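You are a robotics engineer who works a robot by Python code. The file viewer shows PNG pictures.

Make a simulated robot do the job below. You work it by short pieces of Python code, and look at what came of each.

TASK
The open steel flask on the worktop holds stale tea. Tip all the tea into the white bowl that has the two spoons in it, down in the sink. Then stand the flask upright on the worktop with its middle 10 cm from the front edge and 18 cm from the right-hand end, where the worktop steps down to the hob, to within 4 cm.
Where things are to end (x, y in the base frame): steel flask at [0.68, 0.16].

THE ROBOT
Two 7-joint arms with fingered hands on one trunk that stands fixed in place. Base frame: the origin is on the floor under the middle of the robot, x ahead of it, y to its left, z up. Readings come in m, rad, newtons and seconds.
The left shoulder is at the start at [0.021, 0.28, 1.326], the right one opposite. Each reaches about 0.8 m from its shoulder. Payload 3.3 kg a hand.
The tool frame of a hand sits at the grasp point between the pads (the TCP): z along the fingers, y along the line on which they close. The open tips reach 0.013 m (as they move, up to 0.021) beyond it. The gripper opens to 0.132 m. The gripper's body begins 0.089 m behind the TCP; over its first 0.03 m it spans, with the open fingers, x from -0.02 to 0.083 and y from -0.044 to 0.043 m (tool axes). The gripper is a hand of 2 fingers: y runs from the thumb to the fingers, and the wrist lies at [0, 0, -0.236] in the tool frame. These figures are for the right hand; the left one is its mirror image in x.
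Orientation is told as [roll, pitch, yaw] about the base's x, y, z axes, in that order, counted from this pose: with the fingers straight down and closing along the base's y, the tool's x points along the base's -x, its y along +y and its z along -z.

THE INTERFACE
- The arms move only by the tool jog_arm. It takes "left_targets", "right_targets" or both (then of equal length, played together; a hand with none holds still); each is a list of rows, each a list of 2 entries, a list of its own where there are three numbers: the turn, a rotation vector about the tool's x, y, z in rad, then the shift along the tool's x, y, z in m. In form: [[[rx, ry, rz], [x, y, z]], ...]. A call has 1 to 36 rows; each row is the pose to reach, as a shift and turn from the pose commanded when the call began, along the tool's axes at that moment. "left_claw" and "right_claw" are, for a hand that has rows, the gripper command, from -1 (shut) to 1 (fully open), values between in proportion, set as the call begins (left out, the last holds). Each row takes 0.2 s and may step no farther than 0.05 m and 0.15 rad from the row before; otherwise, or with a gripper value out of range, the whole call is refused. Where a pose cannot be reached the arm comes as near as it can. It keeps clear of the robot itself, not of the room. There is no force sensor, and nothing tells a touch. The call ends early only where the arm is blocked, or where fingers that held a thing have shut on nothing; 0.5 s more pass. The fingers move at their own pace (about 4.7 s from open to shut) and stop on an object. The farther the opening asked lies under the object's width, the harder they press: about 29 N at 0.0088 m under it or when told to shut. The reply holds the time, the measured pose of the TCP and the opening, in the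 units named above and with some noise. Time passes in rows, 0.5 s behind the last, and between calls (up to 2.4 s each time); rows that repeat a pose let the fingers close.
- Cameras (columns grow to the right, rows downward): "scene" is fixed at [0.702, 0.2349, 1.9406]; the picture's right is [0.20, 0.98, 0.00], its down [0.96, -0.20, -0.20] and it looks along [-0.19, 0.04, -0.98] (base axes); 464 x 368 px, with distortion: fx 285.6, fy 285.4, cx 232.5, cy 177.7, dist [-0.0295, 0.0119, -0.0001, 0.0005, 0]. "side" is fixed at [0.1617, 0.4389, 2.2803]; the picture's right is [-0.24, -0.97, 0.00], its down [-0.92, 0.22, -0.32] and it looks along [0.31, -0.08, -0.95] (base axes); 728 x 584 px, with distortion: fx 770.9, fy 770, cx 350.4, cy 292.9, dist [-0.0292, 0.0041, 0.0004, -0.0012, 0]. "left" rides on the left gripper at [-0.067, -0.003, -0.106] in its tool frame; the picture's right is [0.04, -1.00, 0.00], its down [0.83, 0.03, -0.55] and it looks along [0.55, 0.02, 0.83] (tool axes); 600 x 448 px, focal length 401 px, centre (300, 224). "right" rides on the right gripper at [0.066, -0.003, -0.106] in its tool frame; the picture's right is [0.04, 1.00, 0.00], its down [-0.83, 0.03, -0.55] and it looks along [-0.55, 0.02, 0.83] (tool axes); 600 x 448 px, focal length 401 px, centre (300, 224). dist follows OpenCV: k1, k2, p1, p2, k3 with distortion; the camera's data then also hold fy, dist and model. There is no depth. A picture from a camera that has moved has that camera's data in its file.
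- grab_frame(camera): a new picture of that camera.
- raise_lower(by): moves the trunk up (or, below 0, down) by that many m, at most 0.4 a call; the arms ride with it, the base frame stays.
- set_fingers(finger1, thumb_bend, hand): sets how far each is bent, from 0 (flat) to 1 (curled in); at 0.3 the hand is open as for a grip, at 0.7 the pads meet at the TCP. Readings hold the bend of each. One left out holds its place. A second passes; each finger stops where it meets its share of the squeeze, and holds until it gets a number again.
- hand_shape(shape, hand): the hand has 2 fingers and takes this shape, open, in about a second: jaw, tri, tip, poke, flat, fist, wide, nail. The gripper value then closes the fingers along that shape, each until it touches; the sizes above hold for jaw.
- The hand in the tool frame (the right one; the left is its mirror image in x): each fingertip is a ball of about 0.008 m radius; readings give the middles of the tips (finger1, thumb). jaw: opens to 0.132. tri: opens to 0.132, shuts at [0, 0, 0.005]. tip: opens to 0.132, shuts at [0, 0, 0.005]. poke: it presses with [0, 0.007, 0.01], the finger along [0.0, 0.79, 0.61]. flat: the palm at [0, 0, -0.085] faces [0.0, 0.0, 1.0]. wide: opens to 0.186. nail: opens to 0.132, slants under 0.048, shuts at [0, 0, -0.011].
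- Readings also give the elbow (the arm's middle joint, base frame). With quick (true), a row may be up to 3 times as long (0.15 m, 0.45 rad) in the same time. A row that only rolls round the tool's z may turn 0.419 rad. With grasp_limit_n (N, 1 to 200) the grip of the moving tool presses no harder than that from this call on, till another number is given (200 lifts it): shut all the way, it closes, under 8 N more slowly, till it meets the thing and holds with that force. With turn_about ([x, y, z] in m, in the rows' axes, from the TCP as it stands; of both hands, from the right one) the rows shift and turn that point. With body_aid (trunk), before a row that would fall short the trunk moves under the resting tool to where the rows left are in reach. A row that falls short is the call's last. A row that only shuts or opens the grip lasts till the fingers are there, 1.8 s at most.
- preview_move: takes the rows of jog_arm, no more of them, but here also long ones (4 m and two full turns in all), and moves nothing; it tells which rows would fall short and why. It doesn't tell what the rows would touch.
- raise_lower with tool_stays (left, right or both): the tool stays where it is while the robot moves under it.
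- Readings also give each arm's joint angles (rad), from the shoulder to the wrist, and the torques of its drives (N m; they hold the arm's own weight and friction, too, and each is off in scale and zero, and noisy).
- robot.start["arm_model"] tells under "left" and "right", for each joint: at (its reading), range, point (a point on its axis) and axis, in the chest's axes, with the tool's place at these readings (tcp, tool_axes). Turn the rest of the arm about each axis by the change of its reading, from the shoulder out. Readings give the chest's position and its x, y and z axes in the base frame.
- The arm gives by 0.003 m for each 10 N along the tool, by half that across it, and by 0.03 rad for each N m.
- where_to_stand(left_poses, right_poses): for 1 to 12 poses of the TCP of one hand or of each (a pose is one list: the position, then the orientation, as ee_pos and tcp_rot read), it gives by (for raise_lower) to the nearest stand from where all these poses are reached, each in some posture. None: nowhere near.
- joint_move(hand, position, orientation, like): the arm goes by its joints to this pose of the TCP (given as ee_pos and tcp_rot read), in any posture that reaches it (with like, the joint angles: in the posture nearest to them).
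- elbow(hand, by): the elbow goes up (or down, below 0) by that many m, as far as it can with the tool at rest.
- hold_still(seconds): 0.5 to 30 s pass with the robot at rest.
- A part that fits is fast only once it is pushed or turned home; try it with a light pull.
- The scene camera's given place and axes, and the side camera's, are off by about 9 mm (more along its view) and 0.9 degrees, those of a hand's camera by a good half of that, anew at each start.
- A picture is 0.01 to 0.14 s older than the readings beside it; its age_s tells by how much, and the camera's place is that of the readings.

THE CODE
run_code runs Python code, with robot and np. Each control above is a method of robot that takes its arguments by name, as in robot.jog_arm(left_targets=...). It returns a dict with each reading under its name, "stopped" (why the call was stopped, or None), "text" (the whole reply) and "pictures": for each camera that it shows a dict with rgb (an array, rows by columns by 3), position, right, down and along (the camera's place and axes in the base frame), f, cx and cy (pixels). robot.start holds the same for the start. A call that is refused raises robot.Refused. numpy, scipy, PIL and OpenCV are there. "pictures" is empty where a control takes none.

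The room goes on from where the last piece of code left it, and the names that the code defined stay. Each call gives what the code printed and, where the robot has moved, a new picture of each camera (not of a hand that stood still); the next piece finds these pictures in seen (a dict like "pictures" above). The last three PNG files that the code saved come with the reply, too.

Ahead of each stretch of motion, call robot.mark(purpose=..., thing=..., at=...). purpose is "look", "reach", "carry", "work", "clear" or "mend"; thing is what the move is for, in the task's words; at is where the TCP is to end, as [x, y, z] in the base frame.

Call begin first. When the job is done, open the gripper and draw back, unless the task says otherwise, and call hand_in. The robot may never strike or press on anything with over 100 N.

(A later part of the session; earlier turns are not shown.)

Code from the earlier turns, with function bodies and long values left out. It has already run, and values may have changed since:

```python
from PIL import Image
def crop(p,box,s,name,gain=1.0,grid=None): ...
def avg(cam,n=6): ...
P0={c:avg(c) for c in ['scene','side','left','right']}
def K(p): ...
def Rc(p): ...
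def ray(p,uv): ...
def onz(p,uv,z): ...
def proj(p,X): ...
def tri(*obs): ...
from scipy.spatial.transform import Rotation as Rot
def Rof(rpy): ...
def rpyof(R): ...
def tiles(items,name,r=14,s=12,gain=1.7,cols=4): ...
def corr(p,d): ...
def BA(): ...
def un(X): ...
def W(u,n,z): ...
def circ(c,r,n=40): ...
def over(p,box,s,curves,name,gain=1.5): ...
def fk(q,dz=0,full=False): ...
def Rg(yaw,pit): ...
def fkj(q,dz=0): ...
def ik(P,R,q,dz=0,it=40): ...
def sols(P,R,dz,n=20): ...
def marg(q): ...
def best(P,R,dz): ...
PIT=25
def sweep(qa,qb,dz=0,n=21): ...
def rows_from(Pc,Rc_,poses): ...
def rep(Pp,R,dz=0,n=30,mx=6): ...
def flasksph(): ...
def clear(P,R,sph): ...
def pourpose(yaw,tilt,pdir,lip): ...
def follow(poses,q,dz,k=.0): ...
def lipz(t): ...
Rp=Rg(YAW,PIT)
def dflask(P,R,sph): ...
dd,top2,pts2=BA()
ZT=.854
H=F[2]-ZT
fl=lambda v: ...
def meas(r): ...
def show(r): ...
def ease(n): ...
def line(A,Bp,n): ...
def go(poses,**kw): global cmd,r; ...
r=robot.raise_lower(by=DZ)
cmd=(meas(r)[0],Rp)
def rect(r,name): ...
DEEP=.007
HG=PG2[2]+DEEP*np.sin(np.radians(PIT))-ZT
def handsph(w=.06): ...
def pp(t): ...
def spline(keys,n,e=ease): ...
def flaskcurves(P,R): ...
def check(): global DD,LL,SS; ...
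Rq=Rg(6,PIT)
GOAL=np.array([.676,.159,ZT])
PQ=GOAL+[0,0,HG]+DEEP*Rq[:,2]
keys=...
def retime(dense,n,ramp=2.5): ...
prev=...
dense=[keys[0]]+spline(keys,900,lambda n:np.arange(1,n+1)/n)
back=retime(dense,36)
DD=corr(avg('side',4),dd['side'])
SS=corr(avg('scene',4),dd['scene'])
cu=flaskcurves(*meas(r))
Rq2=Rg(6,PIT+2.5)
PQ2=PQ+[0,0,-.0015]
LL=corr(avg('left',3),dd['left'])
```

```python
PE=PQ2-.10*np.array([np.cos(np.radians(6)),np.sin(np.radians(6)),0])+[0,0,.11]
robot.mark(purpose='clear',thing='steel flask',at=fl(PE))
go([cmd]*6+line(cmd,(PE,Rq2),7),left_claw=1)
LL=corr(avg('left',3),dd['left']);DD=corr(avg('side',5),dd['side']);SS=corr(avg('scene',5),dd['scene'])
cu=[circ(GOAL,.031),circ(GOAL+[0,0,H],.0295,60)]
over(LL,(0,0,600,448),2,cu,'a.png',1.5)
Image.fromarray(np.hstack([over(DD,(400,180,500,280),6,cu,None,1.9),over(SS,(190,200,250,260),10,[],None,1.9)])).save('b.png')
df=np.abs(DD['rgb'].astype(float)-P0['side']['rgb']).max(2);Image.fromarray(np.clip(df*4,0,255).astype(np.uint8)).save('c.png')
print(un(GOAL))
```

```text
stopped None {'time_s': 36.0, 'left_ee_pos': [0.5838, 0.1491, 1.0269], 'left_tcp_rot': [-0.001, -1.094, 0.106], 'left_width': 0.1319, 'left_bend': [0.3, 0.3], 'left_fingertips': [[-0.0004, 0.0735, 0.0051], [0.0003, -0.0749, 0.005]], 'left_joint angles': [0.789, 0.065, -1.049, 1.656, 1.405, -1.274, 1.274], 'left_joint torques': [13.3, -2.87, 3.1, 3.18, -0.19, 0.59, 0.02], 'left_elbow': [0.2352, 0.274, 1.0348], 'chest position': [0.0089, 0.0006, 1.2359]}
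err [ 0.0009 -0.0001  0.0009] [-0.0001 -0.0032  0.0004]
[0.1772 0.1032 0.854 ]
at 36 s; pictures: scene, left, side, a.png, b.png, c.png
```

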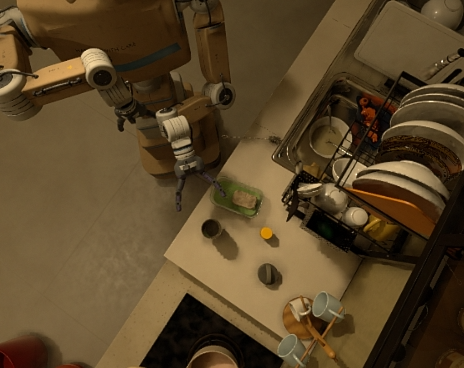

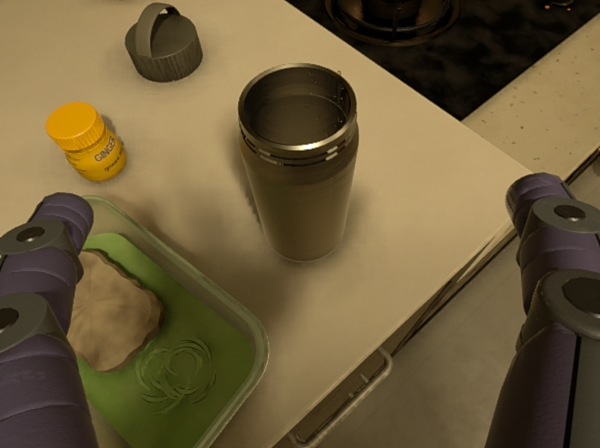

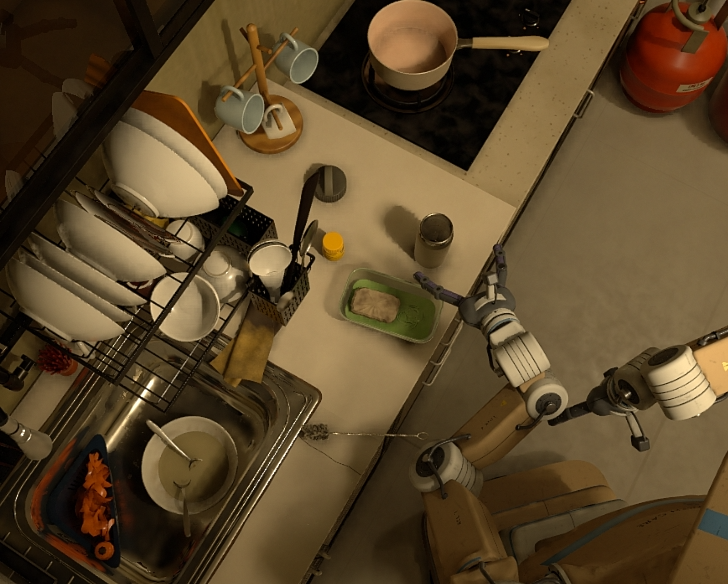

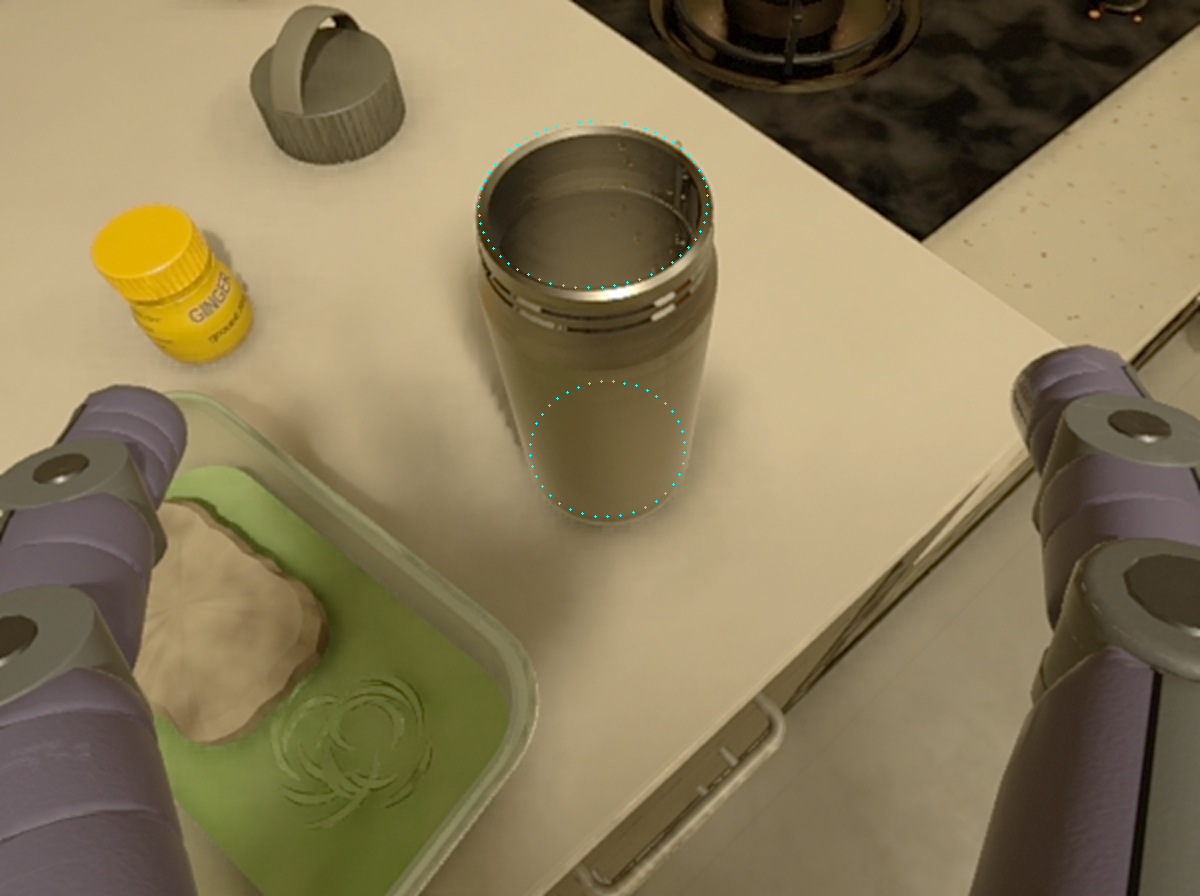

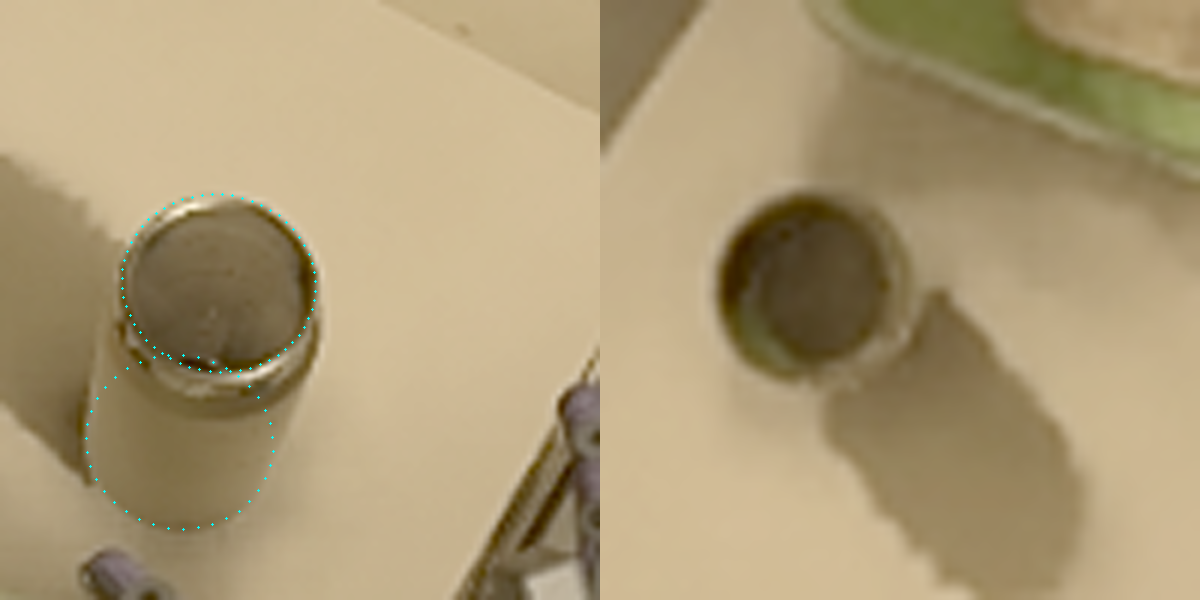

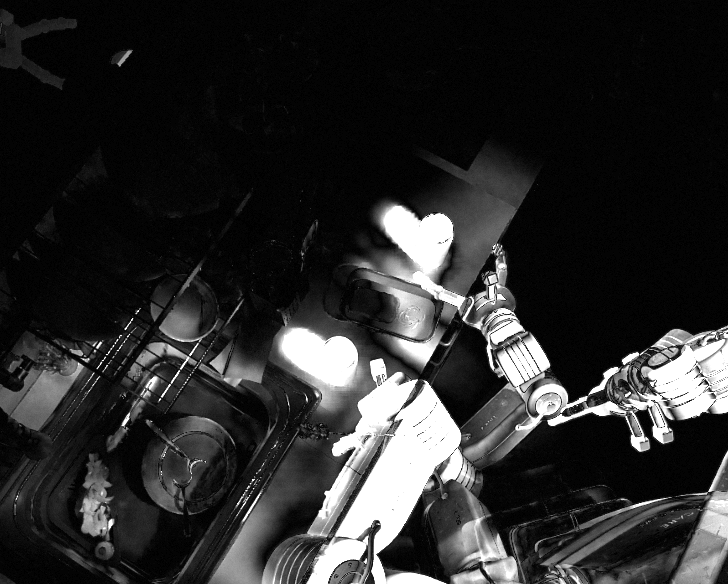

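Request:
hand_in()

```text
Handed in.
```

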